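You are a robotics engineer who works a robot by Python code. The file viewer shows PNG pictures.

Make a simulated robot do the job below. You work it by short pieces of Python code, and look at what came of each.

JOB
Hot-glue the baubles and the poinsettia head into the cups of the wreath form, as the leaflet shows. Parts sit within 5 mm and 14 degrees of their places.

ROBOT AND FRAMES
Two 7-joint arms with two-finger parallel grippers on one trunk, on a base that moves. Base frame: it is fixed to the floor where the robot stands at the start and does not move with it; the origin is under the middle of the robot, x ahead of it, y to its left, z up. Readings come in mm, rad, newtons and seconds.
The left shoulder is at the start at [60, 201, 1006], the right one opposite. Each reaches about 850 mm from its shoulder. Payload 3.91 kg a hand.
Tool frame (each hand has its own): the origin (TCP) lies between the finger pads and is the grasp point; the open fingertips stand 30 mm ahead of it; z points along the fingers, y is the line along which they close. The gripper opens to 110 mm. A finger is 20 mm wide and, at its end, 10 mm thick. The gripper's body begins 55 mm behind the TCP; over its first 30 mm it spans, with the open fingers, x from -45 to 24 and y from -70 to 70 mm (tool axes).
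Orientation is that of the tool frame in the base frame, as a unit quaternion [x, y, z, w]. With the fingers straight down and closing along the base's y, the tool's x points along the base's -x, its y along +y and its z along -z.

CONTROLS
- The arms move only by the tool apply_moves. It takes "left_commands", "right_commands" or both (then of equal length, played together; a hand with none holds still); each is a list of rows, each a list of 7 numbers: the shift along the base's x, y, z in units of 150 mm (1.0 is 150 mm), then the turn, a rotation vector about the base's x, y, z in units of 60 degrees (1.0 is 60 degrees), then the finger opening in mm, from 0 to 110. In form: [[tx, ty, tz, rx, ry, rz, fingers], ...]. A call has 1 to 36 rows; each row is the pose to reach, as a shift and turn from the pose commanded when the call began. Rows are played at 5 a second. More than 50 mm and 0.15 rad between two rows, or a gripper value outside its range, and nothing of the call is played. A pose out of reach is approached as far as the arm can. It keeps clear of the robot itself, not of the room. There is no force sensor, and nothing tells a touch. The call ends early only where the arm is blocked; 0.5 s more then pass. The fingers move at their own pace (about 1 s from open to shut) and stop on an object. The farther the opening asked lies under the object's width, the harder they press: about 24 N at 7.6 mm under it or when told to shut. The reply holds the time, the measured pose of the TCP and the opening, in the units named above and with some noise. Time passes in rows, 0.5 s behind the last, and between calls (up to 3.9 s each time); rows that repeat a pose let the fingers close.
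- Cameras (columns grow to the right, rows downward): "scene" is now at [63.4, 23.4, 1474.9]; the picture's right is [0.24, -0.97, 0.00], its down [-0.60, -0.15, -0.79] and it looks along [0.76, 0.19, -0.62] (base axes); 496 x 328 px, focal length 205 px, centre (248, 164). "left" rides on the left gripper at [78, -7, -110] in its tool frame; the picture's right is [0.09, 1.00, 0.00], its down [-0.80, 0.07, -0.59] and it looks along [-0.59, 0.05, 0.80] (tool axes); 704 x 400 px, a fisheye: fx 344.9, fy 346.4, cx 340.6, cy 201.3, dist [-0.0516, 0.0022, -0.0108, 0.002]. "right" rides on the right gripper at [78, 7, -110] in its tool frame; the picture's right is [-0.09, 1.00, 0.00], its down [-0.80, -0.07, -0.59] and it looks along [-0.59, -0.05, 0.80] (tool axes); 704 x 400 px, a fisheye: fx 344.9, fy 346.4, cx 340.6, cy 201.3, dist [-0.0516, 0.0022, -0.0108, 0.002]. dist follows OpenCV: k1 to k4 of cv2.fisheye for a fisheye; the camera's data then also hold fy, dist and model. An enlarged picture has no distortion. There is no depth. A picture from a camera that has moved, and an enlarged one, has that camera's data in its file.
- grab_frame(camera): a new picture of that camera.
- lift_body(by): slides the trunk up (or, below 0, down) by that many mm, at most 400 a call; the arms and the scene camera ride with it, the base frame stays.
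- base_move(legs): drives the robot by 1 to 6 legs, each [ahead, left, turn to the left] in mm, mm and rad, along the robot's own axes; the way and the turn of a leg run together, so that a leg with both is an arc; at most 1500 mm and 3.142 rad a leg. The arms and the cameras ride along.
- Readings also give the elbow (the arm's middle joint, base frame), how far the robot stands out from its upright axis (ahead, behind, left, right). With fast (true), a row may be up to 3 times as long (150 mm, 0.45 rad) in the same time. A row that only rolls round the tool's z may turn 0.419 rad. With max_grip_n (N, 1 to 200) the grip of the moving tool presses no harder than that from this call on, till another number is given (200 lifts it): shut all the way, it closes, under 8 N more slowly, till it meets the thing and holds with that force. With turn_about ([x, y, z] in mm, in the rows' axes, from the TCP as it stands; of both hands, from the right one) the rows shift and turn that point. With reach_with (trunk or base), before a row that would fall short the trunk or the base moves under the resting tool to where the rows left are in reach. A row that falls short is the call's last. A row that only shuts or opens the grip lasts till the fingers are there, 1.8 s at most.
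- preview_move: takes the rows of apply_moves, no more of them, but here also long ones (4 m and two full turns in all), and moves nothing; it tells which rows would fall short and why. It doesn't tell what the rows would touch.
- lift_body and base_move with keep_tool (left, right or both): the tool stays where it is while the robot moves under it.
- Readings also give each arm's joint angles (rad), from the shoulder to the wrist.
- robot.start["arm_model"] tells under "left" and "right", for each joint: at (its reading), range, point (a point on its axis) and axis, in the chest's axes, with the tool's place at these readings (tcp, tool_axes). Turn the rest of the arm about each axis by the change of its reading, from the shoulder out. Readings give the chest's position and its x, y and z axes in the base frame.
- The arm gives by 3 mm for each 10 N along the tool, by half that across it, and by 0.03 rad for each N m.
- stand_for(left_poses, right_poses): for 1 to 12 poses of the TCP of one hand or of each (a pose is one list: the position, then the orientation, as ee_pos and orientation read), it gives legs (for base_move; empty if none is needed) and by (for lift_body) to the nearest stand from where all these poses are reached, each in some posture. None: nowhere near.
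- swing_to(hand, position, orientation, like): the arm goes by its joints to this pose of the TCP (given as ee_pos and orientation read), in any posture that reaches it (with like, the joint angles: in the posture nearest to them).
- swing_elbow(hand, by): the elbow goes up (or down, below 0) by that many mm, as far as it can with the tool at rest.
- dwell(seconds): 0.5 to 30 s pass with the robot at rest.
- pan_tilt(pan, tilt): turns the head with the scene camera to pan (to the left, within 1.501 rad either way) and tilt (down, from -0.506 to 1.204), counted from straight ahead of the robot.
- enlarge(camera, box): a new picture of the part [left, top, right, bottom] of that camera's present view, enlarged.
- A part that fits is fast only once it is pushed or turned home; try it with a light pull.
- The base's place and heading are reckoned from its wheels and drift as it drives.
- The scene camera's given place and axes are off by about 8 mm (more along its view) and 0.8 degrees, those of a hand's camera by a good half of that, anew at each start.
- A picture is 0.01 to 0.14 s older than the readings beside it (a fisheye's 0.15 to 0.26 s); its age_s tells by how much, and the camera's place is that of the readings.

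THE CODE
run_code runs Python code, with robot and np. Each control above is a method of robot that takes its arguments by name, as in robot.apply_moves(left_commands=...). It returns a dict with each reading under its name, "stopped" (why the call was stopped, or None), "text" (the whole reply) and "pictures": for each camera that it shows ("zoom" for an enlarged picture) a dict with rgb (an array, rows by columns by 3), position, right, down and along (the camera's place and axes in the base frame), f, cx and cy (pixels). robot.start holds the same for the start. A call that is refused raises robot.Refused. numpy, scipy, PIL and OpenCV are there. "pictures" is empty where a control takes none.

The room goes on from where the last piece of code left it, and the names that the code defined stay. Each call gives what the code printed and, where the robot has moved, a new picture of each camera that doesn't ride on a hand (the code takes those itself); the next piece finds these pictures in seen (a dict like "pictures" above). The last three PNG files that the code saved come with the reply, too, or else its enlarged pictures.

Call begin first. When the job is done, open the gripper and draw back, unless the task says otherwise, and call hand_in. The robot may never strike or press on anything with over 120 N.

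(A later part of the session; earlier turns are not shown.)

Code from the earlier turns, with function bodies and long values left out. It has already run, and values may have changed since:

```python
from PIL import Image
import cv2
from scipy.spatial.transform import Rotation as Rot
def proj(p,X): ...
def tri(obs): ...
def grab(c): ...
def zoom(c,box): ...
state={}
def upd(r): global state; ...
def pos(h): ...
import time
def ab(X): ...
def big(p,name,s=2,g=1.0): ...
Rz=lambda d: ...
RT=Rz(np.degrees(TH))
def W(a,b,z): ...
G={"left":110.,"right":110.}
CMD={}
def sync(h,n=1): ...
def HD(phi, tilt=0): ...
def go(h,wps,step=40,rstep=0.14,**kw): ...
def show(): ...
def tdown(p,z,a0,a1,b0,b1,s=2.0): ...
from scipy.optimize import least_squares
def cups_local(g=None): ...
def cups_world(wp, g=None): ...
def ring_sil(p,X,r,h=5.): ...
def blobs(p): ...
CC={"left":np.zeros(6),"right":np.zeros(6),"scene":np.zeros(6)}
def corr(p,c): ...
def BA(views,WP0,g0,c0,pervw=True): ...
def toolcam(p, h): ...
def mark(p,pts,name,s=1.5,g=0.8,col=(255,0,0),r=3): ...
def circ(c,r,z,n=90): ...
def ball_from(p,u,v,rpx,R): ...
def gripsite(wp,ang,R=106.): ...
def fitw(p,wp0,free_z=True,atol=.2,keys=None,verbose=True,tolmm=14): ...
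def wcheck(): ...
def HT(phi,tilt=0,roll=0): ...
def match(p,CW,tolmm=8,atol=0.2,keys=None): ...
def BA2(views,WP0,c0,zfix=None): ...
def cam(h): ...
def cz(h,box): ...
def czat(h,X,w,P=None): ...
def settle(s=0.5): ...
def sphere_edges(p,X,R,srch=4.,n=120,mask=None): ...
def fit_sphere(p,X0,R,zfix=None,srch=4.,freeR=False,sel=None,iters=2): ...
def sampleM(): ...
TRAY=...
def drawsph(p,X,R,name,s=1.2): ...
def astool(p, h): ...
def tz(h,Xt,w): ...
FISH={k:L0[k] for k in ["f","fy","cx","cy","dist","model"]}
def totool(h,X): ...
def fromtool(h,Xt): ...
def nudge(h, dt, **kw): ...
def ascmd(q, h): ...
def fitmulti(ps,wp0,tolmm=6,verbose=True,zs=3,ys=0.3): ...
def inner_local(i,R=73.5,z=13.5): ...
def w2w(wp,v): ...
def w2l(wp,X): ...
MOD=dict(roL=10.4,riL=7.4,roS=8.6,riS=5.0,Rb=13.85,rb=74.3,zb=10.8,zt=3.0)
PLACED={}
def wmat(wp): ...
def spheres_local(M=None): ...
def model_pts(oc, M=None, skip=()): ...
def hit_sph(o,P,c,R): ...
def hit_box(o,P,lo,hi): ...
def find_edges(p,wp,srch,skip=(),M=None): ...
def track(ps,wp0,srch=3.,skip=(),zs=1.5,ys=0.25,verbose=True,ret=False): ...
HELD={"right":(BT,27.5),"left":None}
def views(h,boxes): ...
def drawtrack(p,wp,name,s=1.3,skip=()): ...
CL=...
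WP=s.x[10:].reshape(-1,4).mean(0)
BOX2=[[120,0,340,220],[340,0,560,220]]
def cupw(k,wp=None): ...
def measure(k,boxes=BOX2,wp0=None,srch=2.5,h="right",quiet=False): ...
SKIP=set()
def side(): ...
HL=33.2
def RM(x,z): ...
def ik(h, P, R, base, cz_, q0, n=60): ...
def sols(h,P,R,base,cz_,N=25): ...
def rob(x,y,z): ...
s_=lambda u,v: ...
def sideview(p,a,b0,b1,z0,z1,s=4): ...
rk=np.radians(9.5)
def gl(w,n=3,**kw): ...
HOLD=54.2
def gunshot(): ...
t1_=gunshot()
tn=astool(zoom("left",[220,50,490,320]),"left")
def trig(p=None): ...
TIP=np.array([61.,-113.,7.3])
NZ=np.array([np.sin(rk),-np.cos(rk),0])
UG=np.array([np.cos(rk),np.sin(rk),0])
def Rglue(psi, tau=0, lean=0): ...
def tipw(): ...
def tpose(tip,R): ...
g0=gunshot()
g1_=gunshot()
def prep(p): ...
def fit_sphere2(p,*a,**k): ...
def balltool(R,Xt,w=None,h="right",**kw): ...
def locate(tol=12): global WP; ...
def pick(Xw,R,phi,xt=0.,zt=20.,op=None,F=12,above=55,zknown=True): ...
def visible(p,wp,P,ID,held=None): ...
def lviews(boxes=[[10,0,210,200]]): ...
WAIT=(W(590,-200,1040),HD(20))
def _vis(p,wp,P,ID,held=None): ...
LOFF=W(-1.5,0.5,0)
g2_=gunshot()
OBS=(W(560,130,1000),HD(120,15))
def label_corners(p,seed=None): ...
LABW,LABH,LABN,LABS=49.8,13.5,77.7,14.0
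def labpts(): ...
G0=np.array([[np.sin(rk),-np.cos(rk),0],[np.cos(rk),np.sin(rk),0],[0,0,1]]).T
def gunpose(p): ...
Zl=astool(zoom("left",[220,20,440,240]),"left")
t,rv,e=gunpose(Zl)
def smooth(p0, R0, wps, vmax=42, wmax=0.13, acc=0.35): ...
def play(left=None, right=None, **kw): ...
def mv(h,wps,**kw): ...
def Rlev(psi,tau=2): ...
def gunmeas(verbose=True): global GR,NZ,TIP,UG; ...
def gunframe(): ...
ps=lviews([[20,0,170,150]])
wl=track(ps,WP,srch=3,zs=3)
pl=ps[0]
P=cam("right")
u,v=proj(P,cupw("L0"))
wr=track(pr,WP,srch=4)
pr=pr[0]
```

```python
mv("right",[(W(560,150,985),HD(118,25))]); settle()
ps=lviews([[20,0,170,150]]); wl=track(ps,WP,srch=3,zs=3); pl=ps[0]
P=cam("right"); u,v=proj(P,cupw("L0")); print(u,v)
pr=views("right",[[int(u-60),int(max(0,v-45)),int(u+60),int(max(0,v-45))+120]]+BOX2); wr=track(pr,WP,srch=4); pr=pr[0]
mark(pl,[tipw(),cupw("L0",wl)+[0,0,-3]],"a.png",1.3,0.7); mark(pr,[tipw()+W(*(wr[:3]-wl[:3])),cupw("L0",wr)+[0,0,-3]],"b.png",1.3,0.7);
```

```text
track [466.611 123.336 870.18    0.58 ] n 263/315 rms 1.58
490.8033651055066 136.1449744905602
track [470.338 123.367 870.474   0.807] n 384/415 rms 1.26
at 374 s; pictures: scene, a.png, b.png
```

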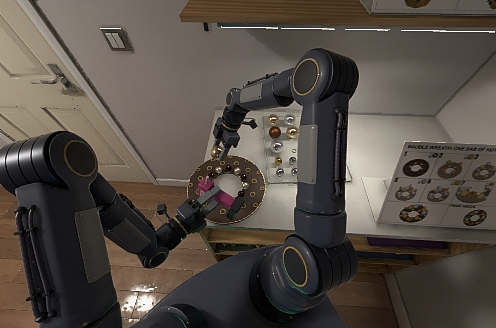

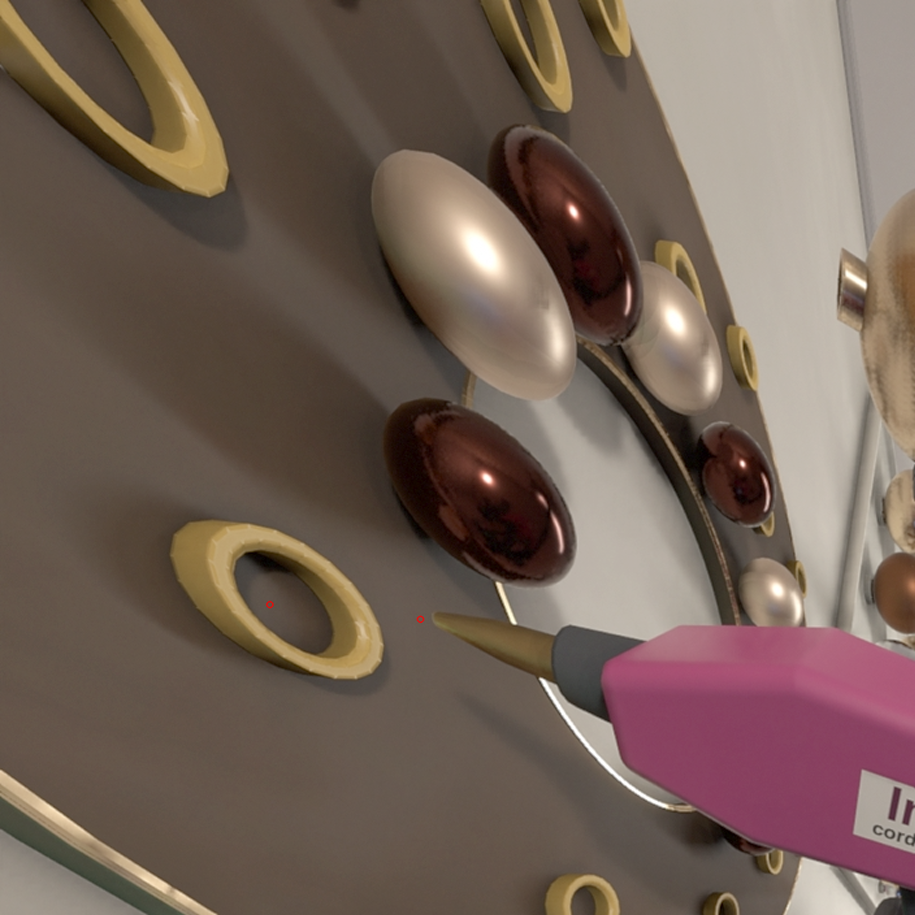

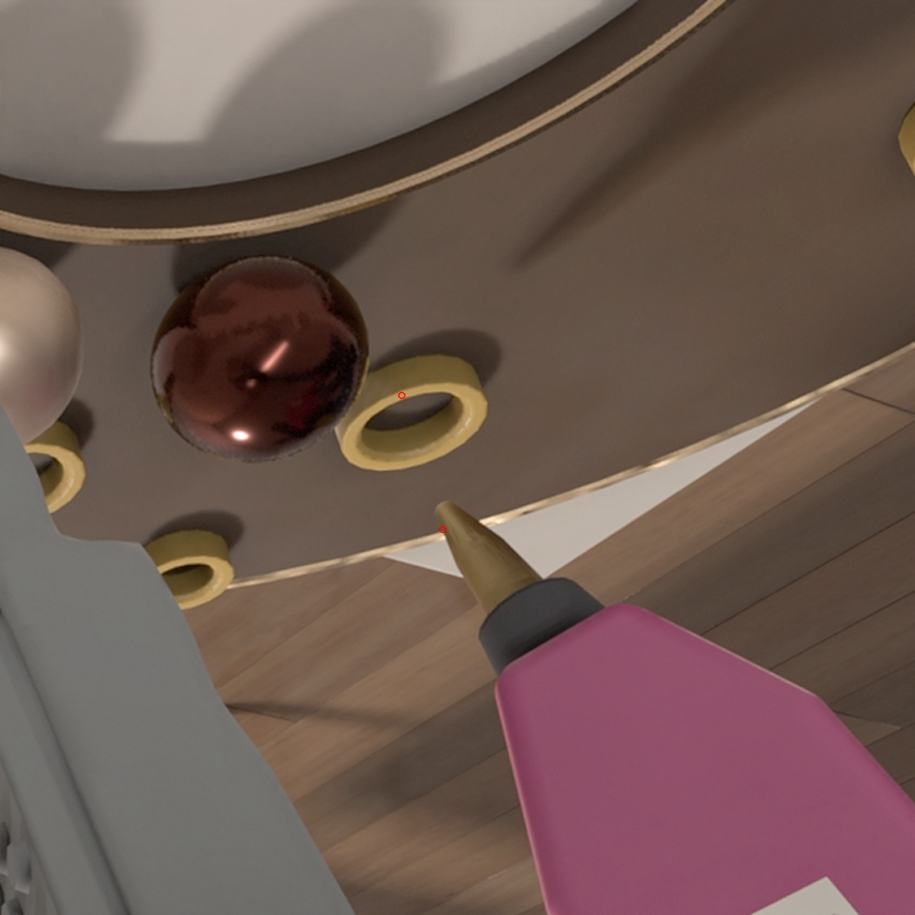

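```python
def inW(p,w):
    Rw,tw=wmat(w); q=dict(p); q["position"]=Rw.T@(p["position"]-tw)
    for k in ["right","down","along"]: q[k]=Rw.T@p[k]
    return q
s13=lambda u,v:((u+.5)/1.3-.5,(v+.5)/1.3-.5)
# compare about the cup, so that yaw noise does not matter
ql=dict(pl,position=pl["position"]-cupw("L0",wl)); qr=dict(pr,position=pr["position"]-cupw("L0",wr))
X,e=tri([(ql,*s13(434,617)),(qr,*s13(444,506))]); print(ab(X),e)
Tt=pl["Rm"].inv().apply(X+cupw("L0",wl)-pl["tcp"]); print(Tt,TIP,"gun frame diff",GR.T@(Tt-TIP))
DT=GR.T@(Tt-TIP)
```

```text
[ 3.355 -2.549 20.863] [0.27 0.27]
[  70.775 -110.743    2.657] [  70.946 -109.471   -1.075] gun frame diff [ 0.998 -1.075  3.664]
at 374 s; pictures: none, as the robot has not moved
```

```python
def gunmeas(verbose=True):
    global TIP,NZ,UG,GR
    p=astool(zoom("left",[60,0,460,400]),"left"); t,rv,e=gunpose(p); GR=Rot.from_rotvec(rv).as_matrix()@G0; TIP=t+GR@DT; NZ=GR[:,0]; UG=GR[:,1]
    if verbose: print(" gun tip",TIP,"rot",np.degrees(rv).round(1),"res %.2f"%e,"w",state["left_grip_width"])
    return p
gunmeas()
PARK=tpose(W(400,500,985),Rlev(-35))
def gun_out_rows(): 
    c=CMD["left"]; up=np.r_[c[0][:2],max(c[0][2],955+111)]
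    return smooth(*c,[(up,None),PARK],vmax=42,wmax=0.08)
mv("right",[(W(590,40,1020),HD(90)),WAIT]); play(left=gun_out_rows())
REH={}
def rehearse(k,phi,H,low=12):
    """dry approach with the part in hand; stores the command that puts it over the cup"""
    global WP
    Rh=HD(phi); X0,R=HELD["right"]; tcp=cupw(k)+[0,0,H]-Rh.apply(X0)
    mv("right",[(np.r_[CMD["right"][0][:2],max(CMD["right"][0][2],1010)],None),(np.r_[tcp[:2],1010],Rh)])
    if k!="P":
        X,q,Zt=balltool(R,X0); print(" in hand",X,round(q,2))
        if q>0.6: HELD["right"]=(X,R)
    e,w,ps,st=measure(k,srch=4); WP=w.copy(); WP[2]=870.3
    hov=CMD["right"][0]-np.r_[e[:2],0]; REH[k]=dict(hov=hov,R=Rh,z=CMD["right"][0][2]-(e[2]-H),H=H); return ps,w
def aim(k,h,psi=-40,tau=2):
    global LOFF
    R=Rlev(psi,tau); tg=cupw(k)+LOFF
    mv("left",[tpose(np.r_[tipw()[:2],max(955,tipw()[2])],CMD["left"][1]),tpose(np.r_[tg[:2],955],R),tpose(tg+[0,0,h+4],R)],wmax=0.08)
    gunmeas()
    for it in range(4):
        ps=lviews([[20,0,190,170]]); wl,obs,fr,n,rms=track(ps,np.r_[WP[:3]+ab(LOFF),WP[3]-0.25],srch=4,zs=2,ret=True,verbose=False,skip=SKIP)
        e=CMD["left"][0]+ps[0]["Rm"].apply(TIP)-cupw(k,wl); print(" tip-cup",ab(e),"wl",wl,n,round(fr,2),round(rms,2))
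        if np.hypot(*e[:2])<0.8 and abs(e[2]-h)<2: break
        mv("left",[(CMD["left"][0]-e+[0,0,h],None)],vmax=10)
    return ps[0],wl
def seat(k,hold=3.0,pre=11):
    r=REH[k]; H=r["H"]; t0=state["time_s"]
    L=gun_out_rows(); Rr=smooth(*CMD["right"],[(r["hov"],r["R"]),(np.r_[r["hov"][:2],r["z"]+pre],None)],vmax=45)
    wait=max(4,len(L)-len(Rr)+3); play(left=L,right=[tuple(CMD["right"])]*wait+Rr)
    for it in range(3):
        e,w,ps,st=measure(k)
        if np.hypot(*e[:2])<0.7: break
        if it<2: mv("right",[(CMD["right"][0]-np.r_[e[:2],0],None)])
    c=CMD["right"][0]; d=np.r_[e[:2],0] if np.hypot(*e[:2])<0.7 else np.r_[e[:2]*0.7,0]; zs=c[2]-(e[2]-H)
    Rh=CMD["right"][1]; play(right=[(np.r_[(c-d)[:2],zs+z],Rh) for z in (7,4,1.5,-0.7)])
    print(" seated after %.1f s"%(state["time_s"]-t0),"lag",ab(pos("right")-CMD["right"][0])); e,w,ps,st=measure(k)
    return e,w,ps
ps,w=rehearse("L0",49.5,HL); mv("right",[WAIT])
p,wl=aim("L0",12); mark(p,[tipw(),cupw("L0",wl)+[0,0,-3]],"a.png",1.3,0.7); show()
```

```text
gun tip [  70.856 -110.725    2.439] rot [1.1 9.5 5.3] res 0.51 w 56.0
 in hand [ 0.952 -0.087 20.494] 0.98
  part-cup [ -0.031   0.897 119.324] wp [468.519 122.463 870.183   0.8  ] n 406 frac 0.91 rms 0.99
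 gun tip [  71.732 -110.423    4.57 ] rot [0.1 9.5 5.5] res 0.53 w 56.0
 tip-cup [ 1.617 -2.781 15.674] wl [466.976 124.028 870.43    0.53 ] 310 0.83 1.52
 tip-cup [ 0.379  1.322 12.359] wl [466.565 122.71  870.047   0.54 ] 311 0.85 1.56
 tip-cup [ 0.021  0.832 11.551] wl [466.475 121.751 870.474   0.484] 308 0.84 1.53
 tip-cup [ 0.515 -0.594 11.265] wl [466.055 122.403 871.246   0.509] 297 0.81 1.62
left sh,el,wr,tcp [(-33, 224, 1133), (240, 327, 1301), (180, 269, 1000), (337, 138, 994)] q [-0.34, 1.136, -0.234, 2.337, -0.965, -1.567, -1.836] grip 56.0
right sh,el,wr,tcp [(168, -124, 1132), (335, -166, 1423), (589, -203, 1245), (589, -202, 1040)] q [0.106, 0.375, -0.649, 1.644, -0.047, 0.965, -0.501] grip 54.6
base [15.363 21.98  30.288] chest z 1132.6 t 392.8
at 393 s; pictures: scene, a.png
```

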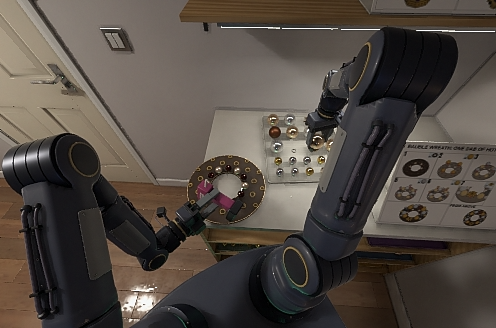

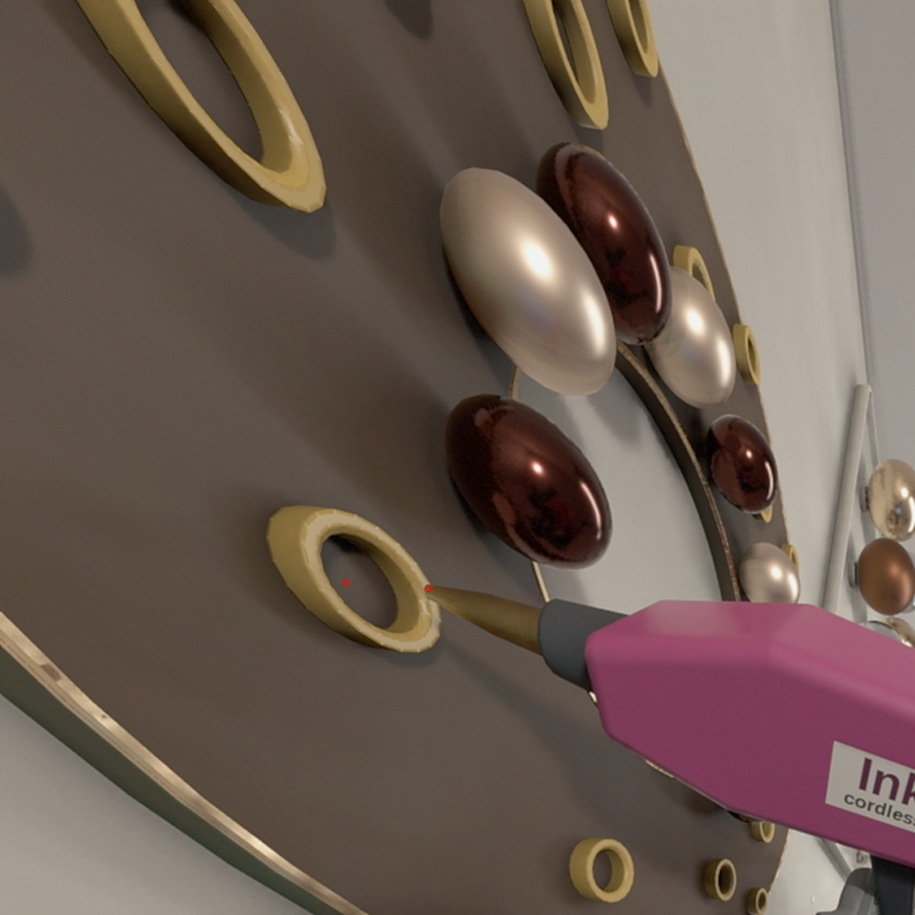

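```python
def grip(h,w,n=3,**kw): play(**{h:[(CMD[h][0],CMD[h][1],w)]*n},**kw); return state[h+"_grip_width"]
GB=[40,0,330,290]
def shot(): return zoom("left",GB)["rgb"]
def gam(a,g=0.65): return ((a/255.)**g*255).astype(np.uint8)
s0=shot(); t0=state["time_s"]
print(grip("left",50.5,2),state["time_s"]-t0); s1=shot()
print(grip("left",HOLD,2),state["time_s"]-t0); s2=shot()
Image.fromarray(np.hstack([gam(s) for s in (s0,s1,s2)])).save("a.png"); big(zoom("left",[45,20,115,90]),"b.png",1,0.65); gunmeas();
```

```text
54.1 1.3000000000000114
56.7 2.599999999999966
 gun tip [  70.256 -110.211    1.695] rot [2.4 9.  5. ] res 0.54 w 56.7
at 395 s; pictures: scene, b.png
```

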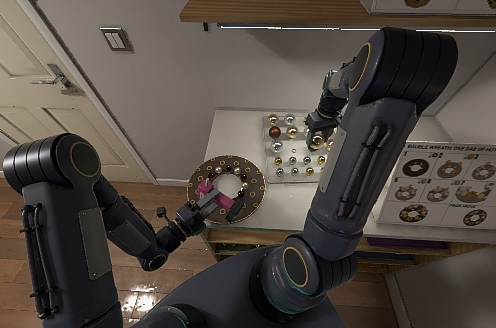

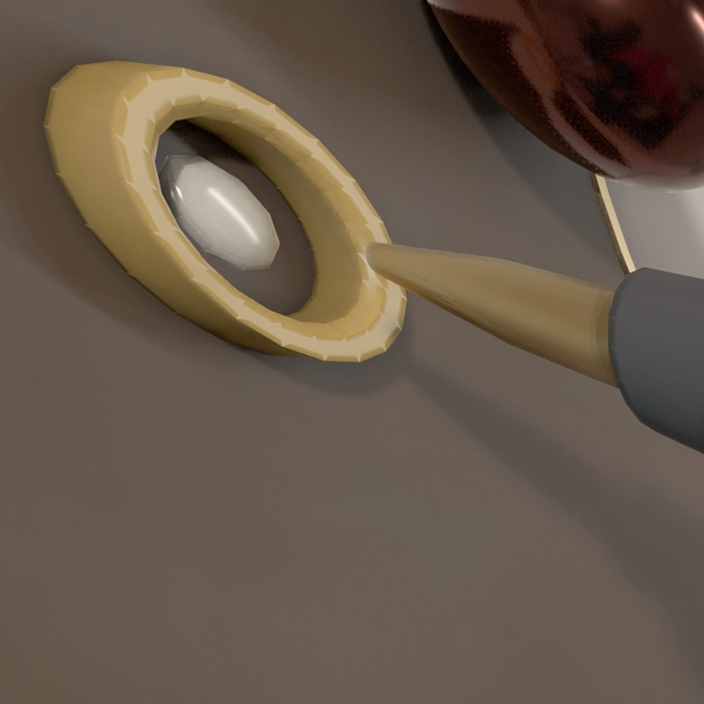

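```python
t0=state["time_s"]
print(grip("left",43,2),state["time_s"]-t0); s3=shot()
print(grip("left",HOLD,2),state["time_s"]-t0); s4=shot(); big(zoom("left",[45,20,115,90]),"b.png",1,0.65)
Image.fromarray(np.hstack([gam(s) for s in (s1,s3,s4)])).save("a2.png")
e,w,ps=seat("L0"); print(state["time_s"]); gunmeas();
```

```text
52.4 1.0
56.4 2.3000000000000114
  part-cup [-1.548 -0.479 44.658] wp [469.974 122.841 869.725   0.73 ] n 82 frac 0.90 rms 0.95
  part-cup [ 0.648 -1.056 44.488] wp [469.467 124.094 869.894   0.848] n 88 frac 0.93 rms 0.99
  part-cup [ 1.205 -0.979 44.686] wp [468.176 124.946 869.696   0.762] n 90 frac 0.92 rms 0.97
 seated after 6.8 s lag [-0.233 -1.685  1.61 ]
  part-cup [-0.008  0.078 36.254] wp [468.577 124.562 865.941   0.758] n 58 frac 0.77 rms 1.21
404.5
 gun tip [  72.741 -109.848    2.943] rot [1.8 8.9 6.1] res 0.54 w 56.0
at 404 s; pictures: scene, b.png
```

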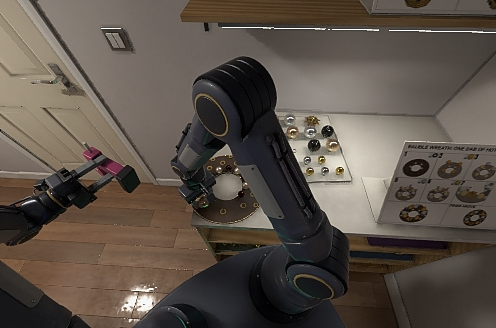

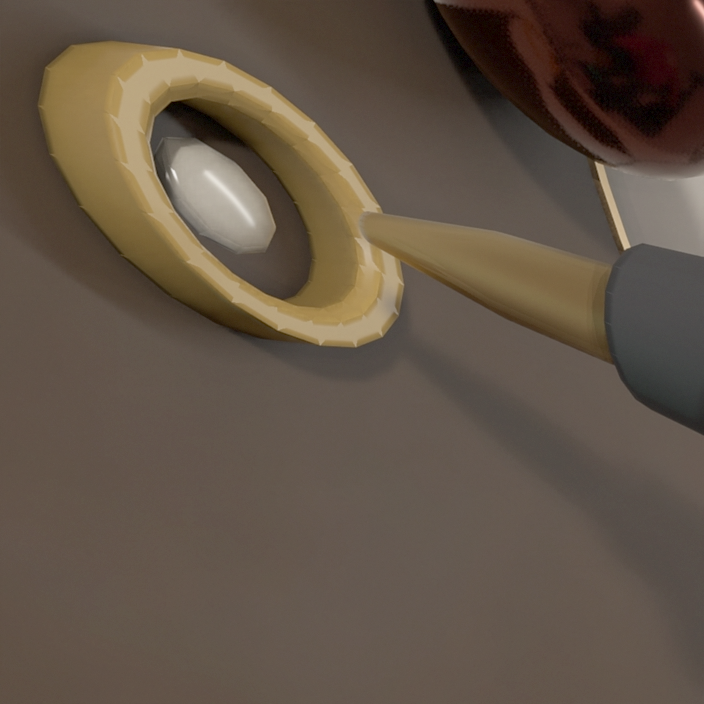

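```python
print(state["time_s"],ab(pos("right")-CMD["right"][0]))
X,q,Zt=balltool(27.5,HELD["right"][0]); print(X,q); drawsph(Zt,X,27.5,"a.png",1.0)
o=Zt["position"]; print("on x=0.9:",o+(X-o)*(0.9-o[0])/(X[0]-o[0]))
e,w,ps,st=measure("L0",BOX2+[[60,90,280,310]]); e,w,ps,st=measure("L0",BOX2+[[60,90,280,310]],wp0=w); drawtrack(ps[0],w,"b.png",1.0)
upd(robot.dwell(seconds=0.5)); print(state["time_s"],ab(pos("right")-CMD["right"][0]),state["right_grip_width"])
Image.open("a2.png").resize((1584,528)).save("c.png")
```

```text
404.5 [-0.233 -1.685  1.61 ]
[ 0.786 -0.083 20.678] 0.8166666666666667
on x=0.9: [ 0.9   -0.076 20.476]
  part-cup [ 0.173 -0.083 35.235] wp [468.374 124.696 866.96    0.74 ] n 107 frac 0.46 rms 1.67
  part-cup [-0.122  0.128 36.725] wp [468.675 124.492 865.47    0.745] n 222 frac 0.92 rms 1.01
405.0 [-0.374 -1.696  1.71 ] 54.6
at 405 s; pictures: scene, a.png, b.png, c.png
```

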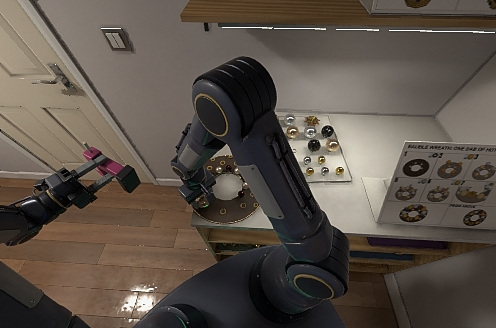

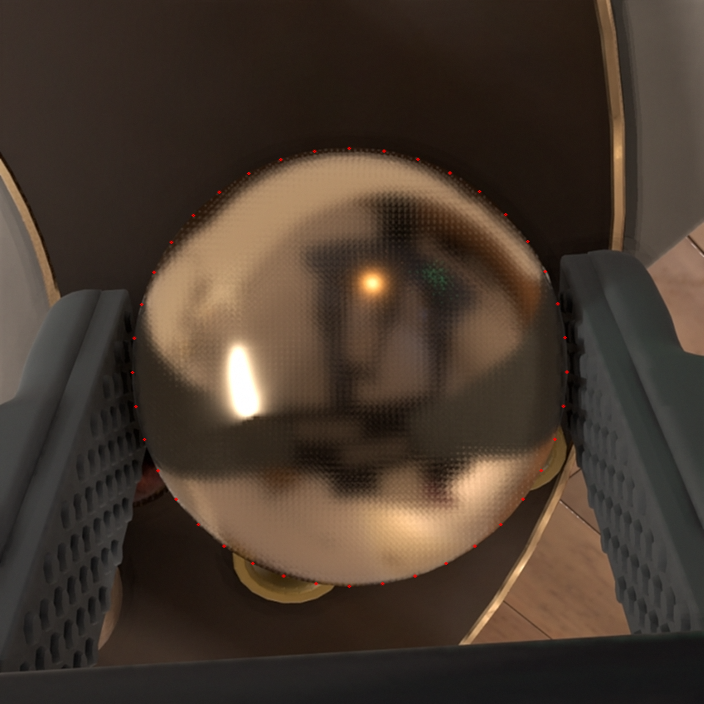

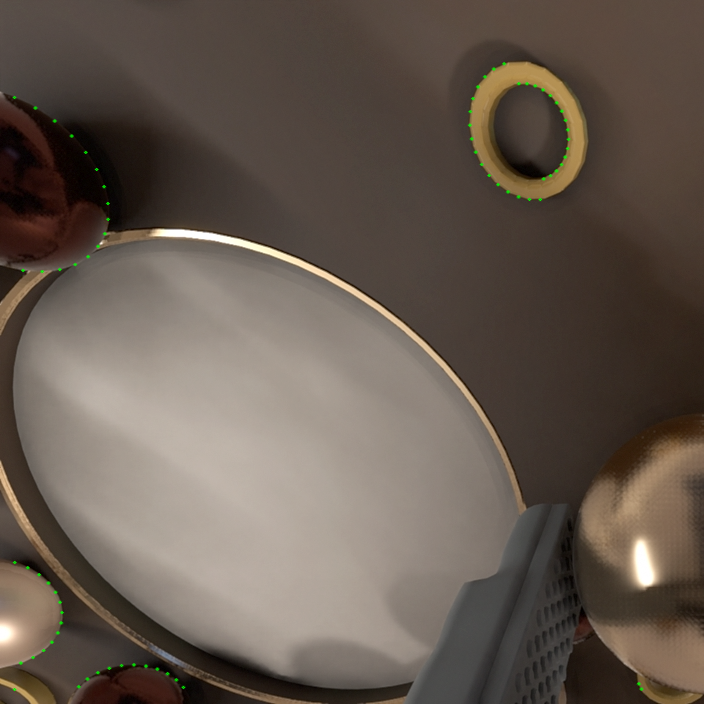

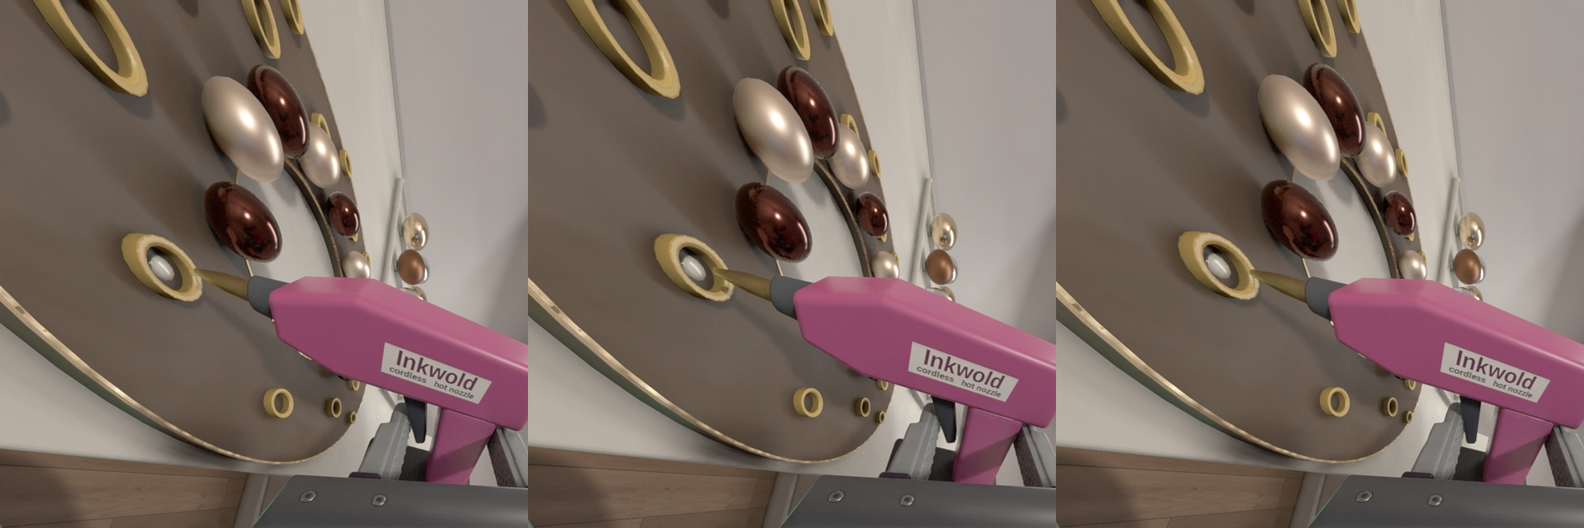

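```python
mv("right",[(CMD["right"][0]+[0,0,-2],None)]); print(state["time_s"],ab(pos("right")-CMD["right"][0]),state["chest position"])
X,q,Zt=balltool(27.5,HELD["right"][0]); print(X,q)
e,w,ps,st=measure("L0",BOX2+[[60,90,280,310]],wp0=w)
```

```text
LAG right [-0.374 -1.696  3.61 ]
405.3 [-0.374 -1.696  3.61 ] [-2.5, 26.3, 1133.9]
[ 0.986 -0.098 20.134] 0.875
  part-cup [ 0.252  0.134 33.338] wp [468.312 124.488 866.858   0.754] n 206 frac 0.92 rms 0.96
at 405 s; pictures: scene, 745_zoom.png, 746_zoom.png, 747_zoom.png
```

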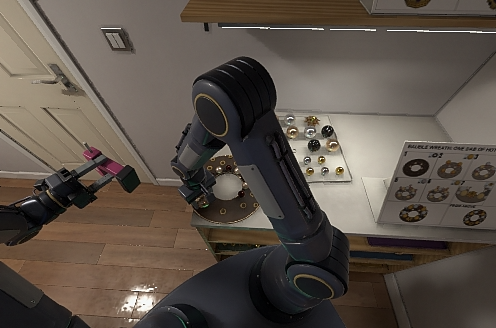

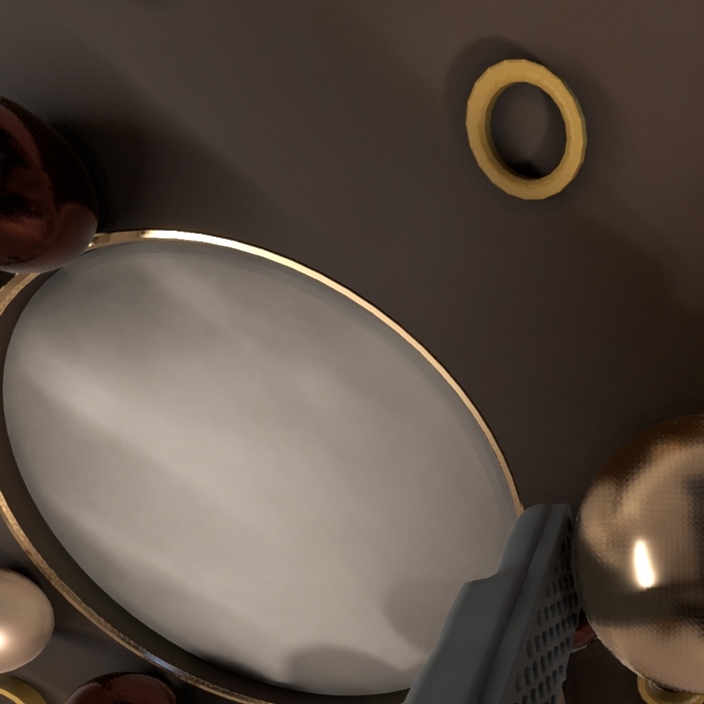

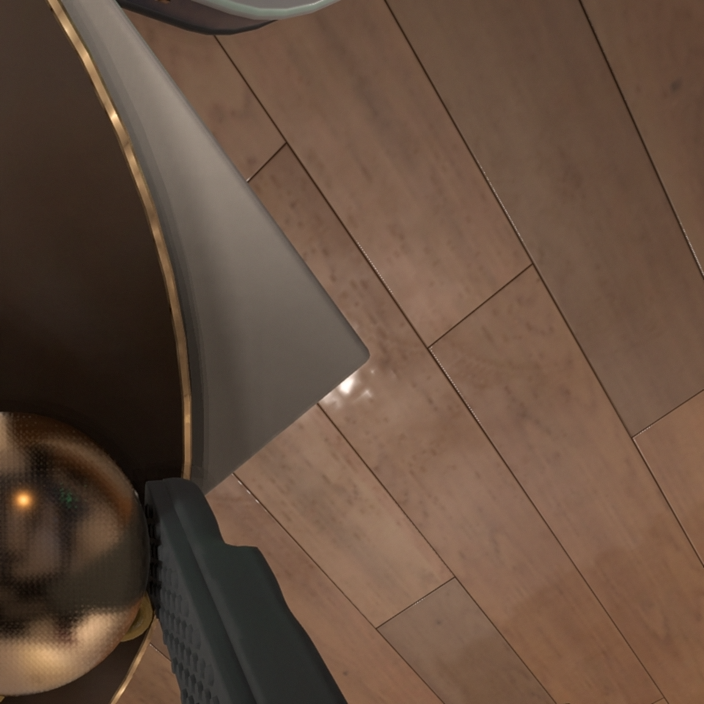

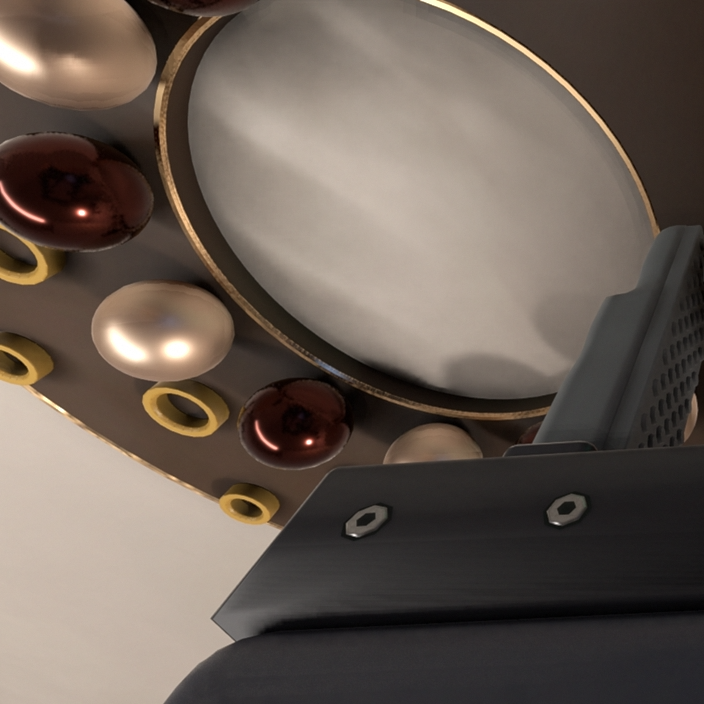

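```python
mv("right",[(CMD["right"][0]+[0,0,2],None)]); settle(1); print(state["time_s"],ab(pos("right")-CMD["right"][0]))
B3=BOX2[:1]+[[60,90,280,310]]
e,w,ps,st=measure("L0",B3,wp0=w+[0,0,2,0])
t0=time.time(); settle(25); print(time.time()-t0)
e,w,ps,st=measure("L0",B3,wp0=w); a0=ps[0]["rgb"]
mv("right",[(CMD["right"][0]+[0,0,4.5],None)],vmax=3); settle(1); print(ab(pos("right")-CMD["right"][0]))
e2,w2,ps,st=measure("L0",B3,wp0=w+[0,0,2,0]); a1=ps[0]["rgb"]; print(balltool(27.5,HELD["right"][0])[:2])
mv("right",[(CMD["right"][0]+[0,0,-4],None)],vmax=3); settle(1); e,w,ps,st=measure("L0",B3,wp0=w)
Image.fromarray(np.hstack([gam(a0),gam(a1)])).save("a.png")
```

```text
406.7 [-0.374 -1.696  1.71 ]
  part-cup [ 0.243  0.163 33.37 ] wp [468.312 124.455 868.827   0.757] n 203 frac 0.92 rms 1.00
24.204804182052612
  part-cup [ 0.221  0.153 33.358] wp [468.342 124.436 868.838   0.748] n 204 frac 0.92 rms 1.01
[-0.82  -1.449 -1.29 ]
  part-cup [ 0.231  0.182 34.836] wp [468.416 124.721 871.861   0.902] n 201 frac 0.90 rms 1.30
(array([ 0.963, -0.081, 20.139]), 0.8583333333333333)
  part-cup [ 0.234  0.025 33.27 ] wp [468.357 124.601 869.425   0.745] n 202 frac 0.91 rms 1.01
at 436 s; pictures: scene, a.png
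```

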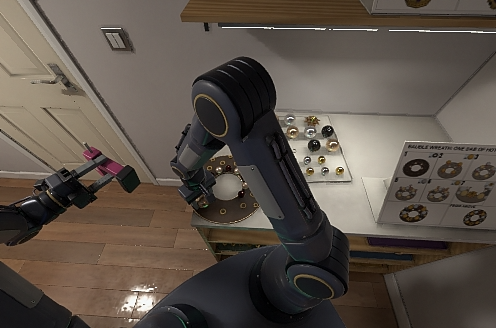

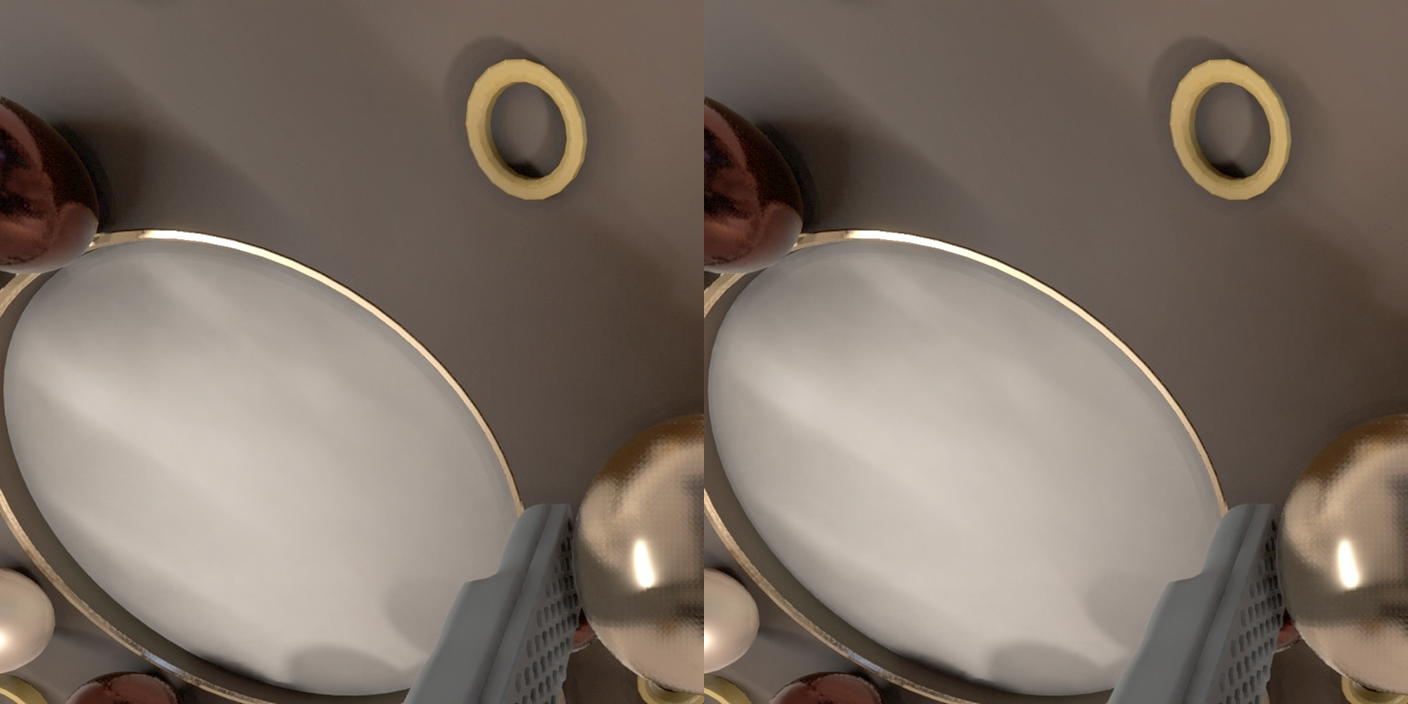

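```python
RAD={"L":27.5,"S":15.0}; HS={"L":33.2,"S":21.0}; ZT={"L":900.3,"S":886.0}
def release(k,op=None):
    X,R=HELD["right"]; grip("right",op or 2*R+7,3); HELD["right"]=None; c=CMD["right"][0]
    mv("right",[(c+[0,0,35],None)],vmax=14); mv("right",[(np.r_[c[:2],1010],None)]); settle()
    H=REH[k]["H"]; PLACED[k]=(CL[k]+[0,0,H],-R)
    ps=views("right",BOX2); w=track(ps,WP,srch=3,skip=SKIP)
    Xg=cupw(k,w)+[0,0,H]; u,v=proj(corr(grab("right"),CC["right"]),Xg); hw=75 if R>20 else 55
    l,t=int(np.clip(u-hw,0,704-2*hw)),int(np.clip(v-hw,0,400-2*hw)); Z=views("right",[[l,t,l+2*hw,t+2*hw]])[0]
    X,_,q=fit_sphere2(Z,Xg,R,srch=3); o=Z["position"]; Xz=o+(X-o)*(Xg[2]-o[2])/(X[2]-o[2]); l1=w2l(w,X)-CL[k]; l2=w2l(w,Xz)-CL[k]
    print(" placed",k,"free",l1,"at seat z",l2,round(q,2)); PLACED[k]=(CL[k]+l2,R); return drawsph(Z,X,R,None,0.75)
im=release("L0")
WPold=np.array([471.26,118.86,870.4,0.574])
def trayw(n): 
    l=w2l(WPold,W(*TRAY[n],0)); X=w2w(WPT,l); X[2]=ZT["L" if len(n)==2 else "S"]; return X
WPT=np.array([468.6,123.5,870.4,0.83])
def wfit(Xg,R,srch,w):
    u,v=proj(astool(dict(rgb=None,**FISH),"right"),totool("right",Xg)); l,t=int(np.clip(u-w/2,0,704-w)),int(np.clip(v-w/2,0,400-w))
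    Z=views("right",[[l,t,l+w,t+w]])[0]; X,_,q=fit_sphere2(Z,Xg,R,srch=srch,freeR=True); o=Z["position"]
    return X,o+(X-o)*(Xg[2]-o[2])/(X[2]-o[2]),q,Z
def pick(Xw,R,phi,tilt=0,xt=0.,zt=20.,op=None,F=12,above=50,qmin=0.5):
    op=op or 2*R+11; Rh=HD(phi,tilt); want=np.array([xt,0,zt]); HELD["right"]=None; Xw=np.array(Xw,float); cur=CMD["right"][0]
    top=Xw-Rh.apply(want)+[0,0,above]
    rows=smooth(*CMD["right"],[(np.r_[cur[:2],max(1010,cur[2])],None),(np.r_[top[:2],1010],Rh),(top,None)])
    play(right=[(p,r,op) for p,r in rows]); settle()
    X,Xs,q,Z=wfit(Xw,R,7,160 if R>20 else 100); print(" hover",ab(X),ab(Xs),round(q,2))
    if q<qmin or np.linalg.norm(Xs-Xw)>9: drawsph(Z,X,R,"err.png"); raise RuntimeError("bad fit")
    tc=Xs-Rh.apply(want); mv("right",[(tc+[0,0,20],None),(tc,None)],vmax=20)
    for it in range(3):
        settle(); X,Xs,q,Z=wfit(Xs,R,3,195 if R>20 else 120); d=Z["Rm"].inv().apply(Xs-CMD["right"][0])-want; print(" at",ab(X),d,round(q,2))
        if abs(d[1])<0.6 and abs(d[0])<1.0: break
        dd=Z["Rm"].apply(d); mv("right",[(CMD["right"][0]+np.r_[dd[:2],0],None)])
    grip("right",2*R+4,2,max_grip_n=F); gw=grip("right",2*R-10,4); c=CMD["right"][0]
    mv("right",[(c+[0,0,10],None)],vmax=4); mv("right",[(np.r_[c[:2],1010],None)]); settle()
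    X,q,Zt=balltool(R,want); HELD["right"]=(X,R); print(" held",X,round(q,2),gw,state["right_grip_width"])
    return drawsph(Zt,X,R,None,0.75)
def rehearse(k,phi,H,tilt=0):
    global WP
    Rh=HD(phi,tilt); X0,R=HELD["right"]; tcp=cupw(k)+[0,0,H]-Rh.apply(X0)
    mv("right",[(np.r_[CMD["right"][0][:2],max(CMD["right"][0][2],1010)],None),(np.r_[tcp[:2],1010],Rh)]); settle()
    if R>0 and k!="P":
        X,q,Zt=balltool(R,X0); print(" in hand",X,round(q,2))
        if q>0.6: HELD["right"]=(X,R)
    e,w,ps,st=measure(k,srch=4); WP=w.copy(); WP[2]=870.3
    hov=CMD["right"][0]-np.r_[e[:2],0]; REH[k]=dict(hov=hov,R=Rh,z=CMD["right"][0][2]-(e[2]-H),H=H)
    mv("right",[(np.r_[WAIT[0][:2],1040],Rh if abs(phi-20)<45 else HD(np.clip(phi,-30,90)))])
def aim(k,h,psi=-40,tau=2):
    R=Rlev(psi,tau); tg=cupw(k)+LOFF
    mv("left",[tpose(np.r_[tipw()[:2],max(955,tipw()[2])],CMD["left"][1]),tpose(np.r_[tg[:2],955],R),tpose(tg+[0,0,h+3],R)],wmax=0.08); settle()
    gunmeas()
    for it in range(4):
        ps=lviews([[20,0,190,170]]); wl,obs,fr,n,rms=track(ps,np.r_[WP[:3]+ab(LOFF),WP[3]-0.25],srch=4,zs=2,ret=True,verbose=False,skip=SKIP)
        e=CMD["left"][0]+ps[0]["Rm"].apply(TIP)-cupw(k,wl); print(" tip-cup",ab(e),"wl",wl,n,round(fr,2),round(rms,2))
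        if np.hypot(*e[:2])<0.8 and abs(e[2]-h)<2: break
        mv("left",[(CMD["left"][0]-e+[0,0,h],None)],vmax=10); settle()
    return ps[0],wl
im2=pick(trayw("gC"),27.5,5.4); rehearse("L3",-43.5,HS["L"]); p,wl=aim("L3",28)
im3=mark(p,[tipw(),cupw("L3",wl)+[0,0,-3]],None,0.75,0.7); Image.fromarray(np.hstack([im,im2,im3])).save("a.png"); show()
```

```text
track [468.591 123.787 871.003   0.815] n 472/507 rms 1.00
 placed L0 free [ 0.686  0.602 33.222] at seat z [ 0.691  0.607 33.2  ] 0.74
 hover [ 749.395 -143.375  900.007] [ 749.279 -143.382  900.3  ] 0.96
 at [ 748.316 -143.226  899.746] [ 1.307  0.195 -0.002] 0.96
 at [ 748.777 -143.131  899.627] [-0.414  0.053  0.001] 0.97
 held [-0.504 -0.092 20.85 ] 0.95 54.7 54.7
 in hand [-0.446 -0.102 20.683] 0.97
  part-cup [  0.045  -1.419 119.042] wp [468.577 123.837 870.275   0.881] n 464 frac 0.94 rms 1.12
 gun tip [  73.876 -109.331    4.962] rot [1.6 7.1 6.6] res 0.56 w 56.5
 tip-cup [ 2.227  0.326 33.159] wl [466.962 124.088 868.764   0.658] 204 0.92 1.39
 tip-cup [ 0.576 -0.352 27.475] wl [466.343 124.257 869.173   0.59 ] 173 0.87 1.32
left sh,el,wr,tcp [(-34, 223, 1131), (241, 303, 1310), (337, 279, 1013), (494, 148, 1006)] q [-0.426, 1.131, -0.211, 1.843, -0.937, -1.25, -1.429] grip 56.5
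right sh,el,wr,tcp [(167, -124, 1131), (337, -147, 1422), (588, -201, 1244), (588, -201, 1039)] q [-0.012, 0.412, -0.81, 1.648, 0.038, 0.962, 0.316] grip 54.7
base [15.363 21.98  30.288] chest z 1131.4 t 464.1
at 464 s; pictures: scene, a.png
```

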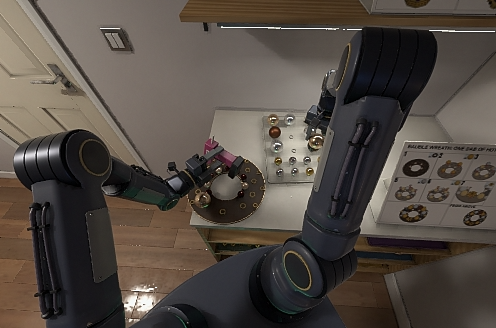

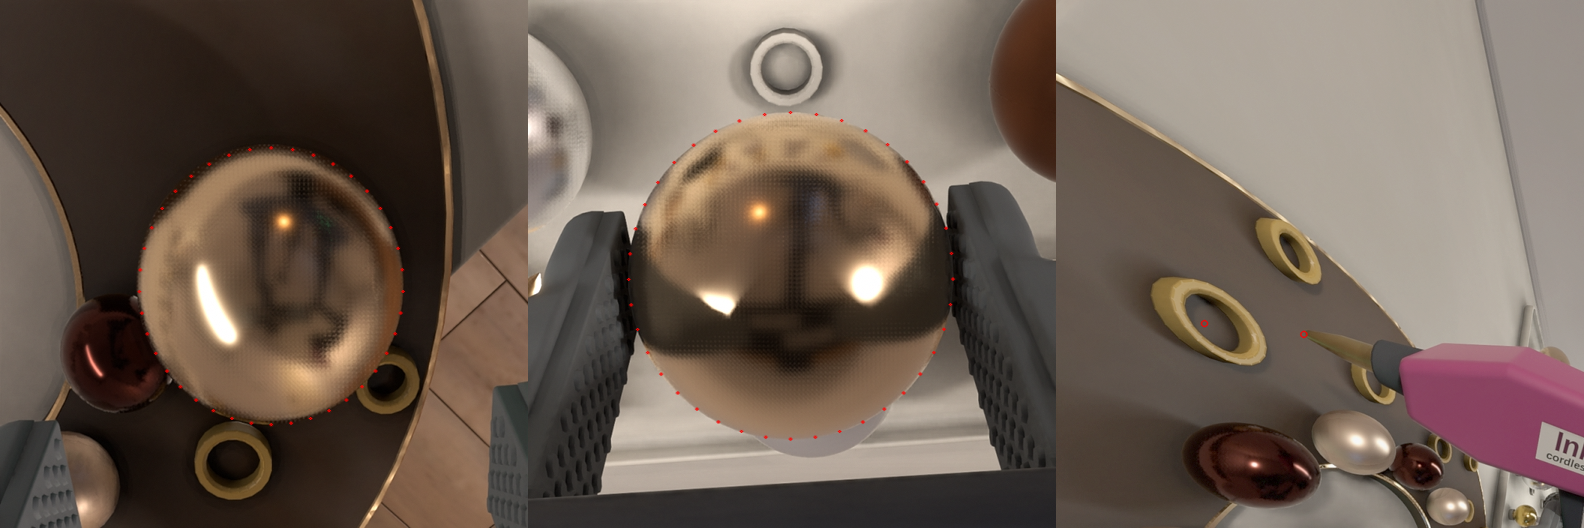

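```python
def dabview(k,wl):
    P=lviews([None])[0]; u,v=proj(P,cupw(k,wl)); l,t=int(np.clip(u-32,0,640)),int(np.clip(v-35,0,330)); return lviews([[l,t,l+70,t+70]])[0]
def squeeze(k,wl,w=50.5):
    d0=dabview(k,wl); t0=state["time_s"]
    w1=grip("left",w,2); settle(); dm=dabview(k,wl); w2=grip("left",HOLD,2); settle(); d1=dabview(k,wl); print(" squeeze",w1,w2,"t %.1f"%(state["time_s"]-t0))
    c=cupw(k,wl)+[0,0,-3]; ri=MOD["riS" if k[0]=="S" else "riL"]
    pts=[c]+[c+ri*np.array([np.cos(t),np.sin(t),0]) for t in np.linspace(0,6.283,16,endpoint=False)]
    return np.hstack([mark(d,pts,None,0.75,0.65,r=1) for d in (d0,dm,d1)]),d1
im,d1=squeeze("L3",wl); Image.fromarray(im).save("a.png")
```

```text
squeeze 53.7 56.4 t 3.3
at 467 s; pictures: scene, a.png
```

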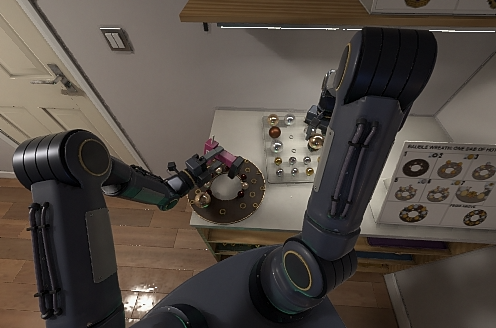

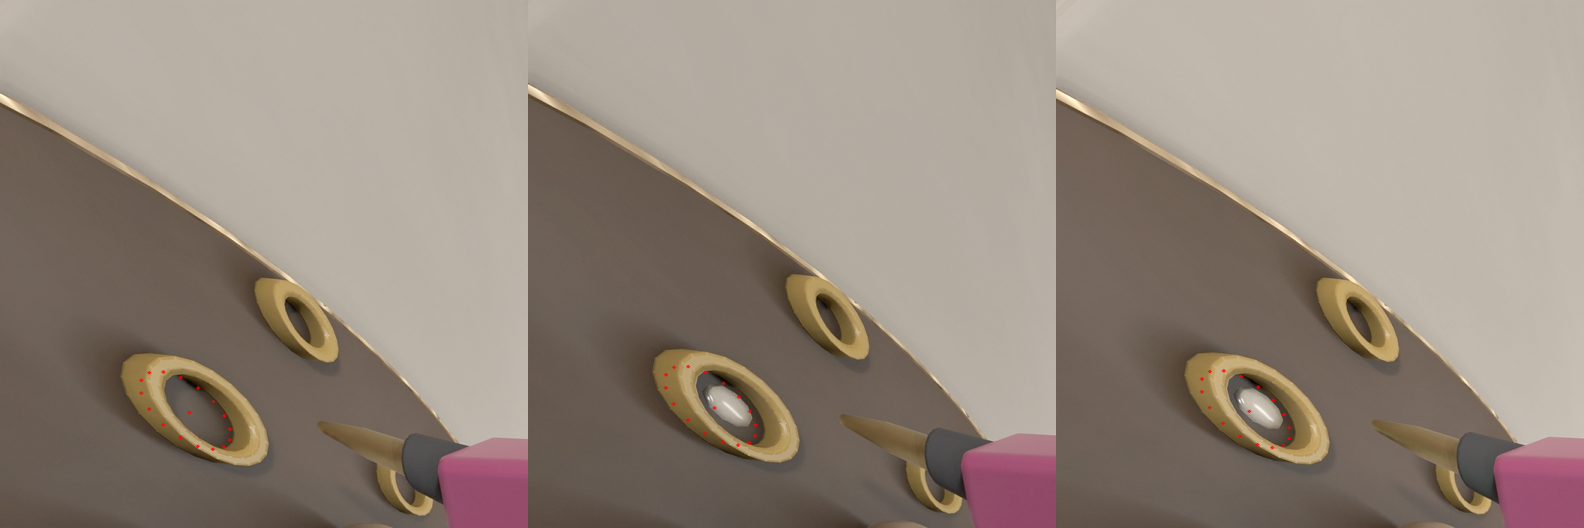

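```python
B4=[[110,0,340,230],[340,0,570,230]]
def seat(k,pre=11,boxes=None):
    boxes=boxes or B4; r=REH[k]; H=r["H"]; t0=state["time_s"]
    L=gun_out_rows(); Rr=smooth(*CMD["right"],[(r["hov"],r["R"]),(np.r_[r["hov"][:2],r["z"]+pre],None)],vmax=45)
    wait=max(4,len(L)-len(Rr)+3); play(left=L,right=[tuple(CMD["right"])]*wait+Rr)
    for it in range(3):
        settle(); e,w,ps,st=measure(k,boxes)
        if st[0]<25 or np.hypot(*e[:2])>4: raise RuntimeError("lost track")
        if np.hypot(*e[:2])<0.9 or it==2: break
        mv("right",[(CMD["right"][0]-np.r_[e[:2],0],None)])
    c=CMD["right"][0]; d=np.r_[e[:2]*0.8,0]; zs=c[2]-(e[2]-H); Rh=CMD["right"][1]
    play(right=[(np.r_[(c-d)[:2],zs+z],Rh) for z in (8,5,2,0,-1.0)]); t1=state["time_s"]; settle()
    e,w,ps,st=measure(k,boxes,wp0=w+[0,0,-1,0]); print(" seated after %.1f s"%(t1-t0),"lag",ab(pos("right")-CMD["right"][0]))
    if e[2]-H>1.0:
        mv("right",[(CMD["right"][0]+[0,0,-1.5],None)]); settle(); e,w,ps,st=measure(k,boxes,wp0=w+[0,0,-1,0])
    return e,w,ps
def pull(k,w,boxes=None,dz=4.5):
    boxes=boxes or B4; e0,w0,ps0,st=measure(k,boxes,wp0=w,quiet=True)
    mv("right",[(CMD["right"][0]+[0,0,dz],None)],vmax=3); settle(1); lag=(pos("right")-CMD["right"][0])[2]
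    ps1=views("right",boxes); qs=[{**{a:b for a,b in p0.items() if a not in("_b","_g")},"rgb":p1["rgb"]} for p0,p1 in zip(ps0,ps1)]
    wa=track(qs,w0,srch=1.5,zs=3,verbose=False,ret=True,skip=SKIP); wb=track(qs,w0-[0,0,3,0],srch=1.5,zs=3,verbose=False,ret=True,skip=SKIP); b=max([wa,wb],key=lambda r:r[3])
    Xb=balltool(HELD["right"][1],HELD["right"][0])[0] if k!="P" else HELD["right"][0]
    print(" pull: form moved in view by",(b[0]-w0)[:3],"lag %.1f"%lag,"part in hand",Xb-HELD["right"][0])
    mv("right",[(CMD["right"][0]+[0,0,-dz+0.7],None)],vmax=3); settle()
    return np.linalg.norm((b[0]-w0)[:3])<1.0
e,w,ps=seat("L3"); settle(20); ok=pull("L3",w); print(ok)
if ok: im=release("L3"); Image.fromarray(im).save("a.png")
gunmeas();
```

```text
part-cup [ 1.231 -2.181 43.316] wp [467.257 126.052 871.158   0.859] n 247 frac 0.93 rms 1.14
  part-cup [-0.351 -0.202 43.598] wp [467.461 126.402 870.875   0.755] n 246 frac 0.91 rms 1.07
  part-cup [-0.25  -0.108 33.396] wp [467.695 126.374 869.68    0.795] n 214 frac 0.92 rms 1.02
 seated after 7.1 s lag [-1.683 -1.957  1.14 ]
 pull: form moved in view by [ 0.348  0.238 -3.045] lag 0.2 part in hand [-0.048  0.089 -0.161]
False
 gun tip [  74.773 -108.959    4.467] rot [2.2 6.8 7. ] res 0.56 w 56.3
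at 499 s; pictures: scene, 832_zoom.png, 833_zoom.png, 836_zoom.png
```

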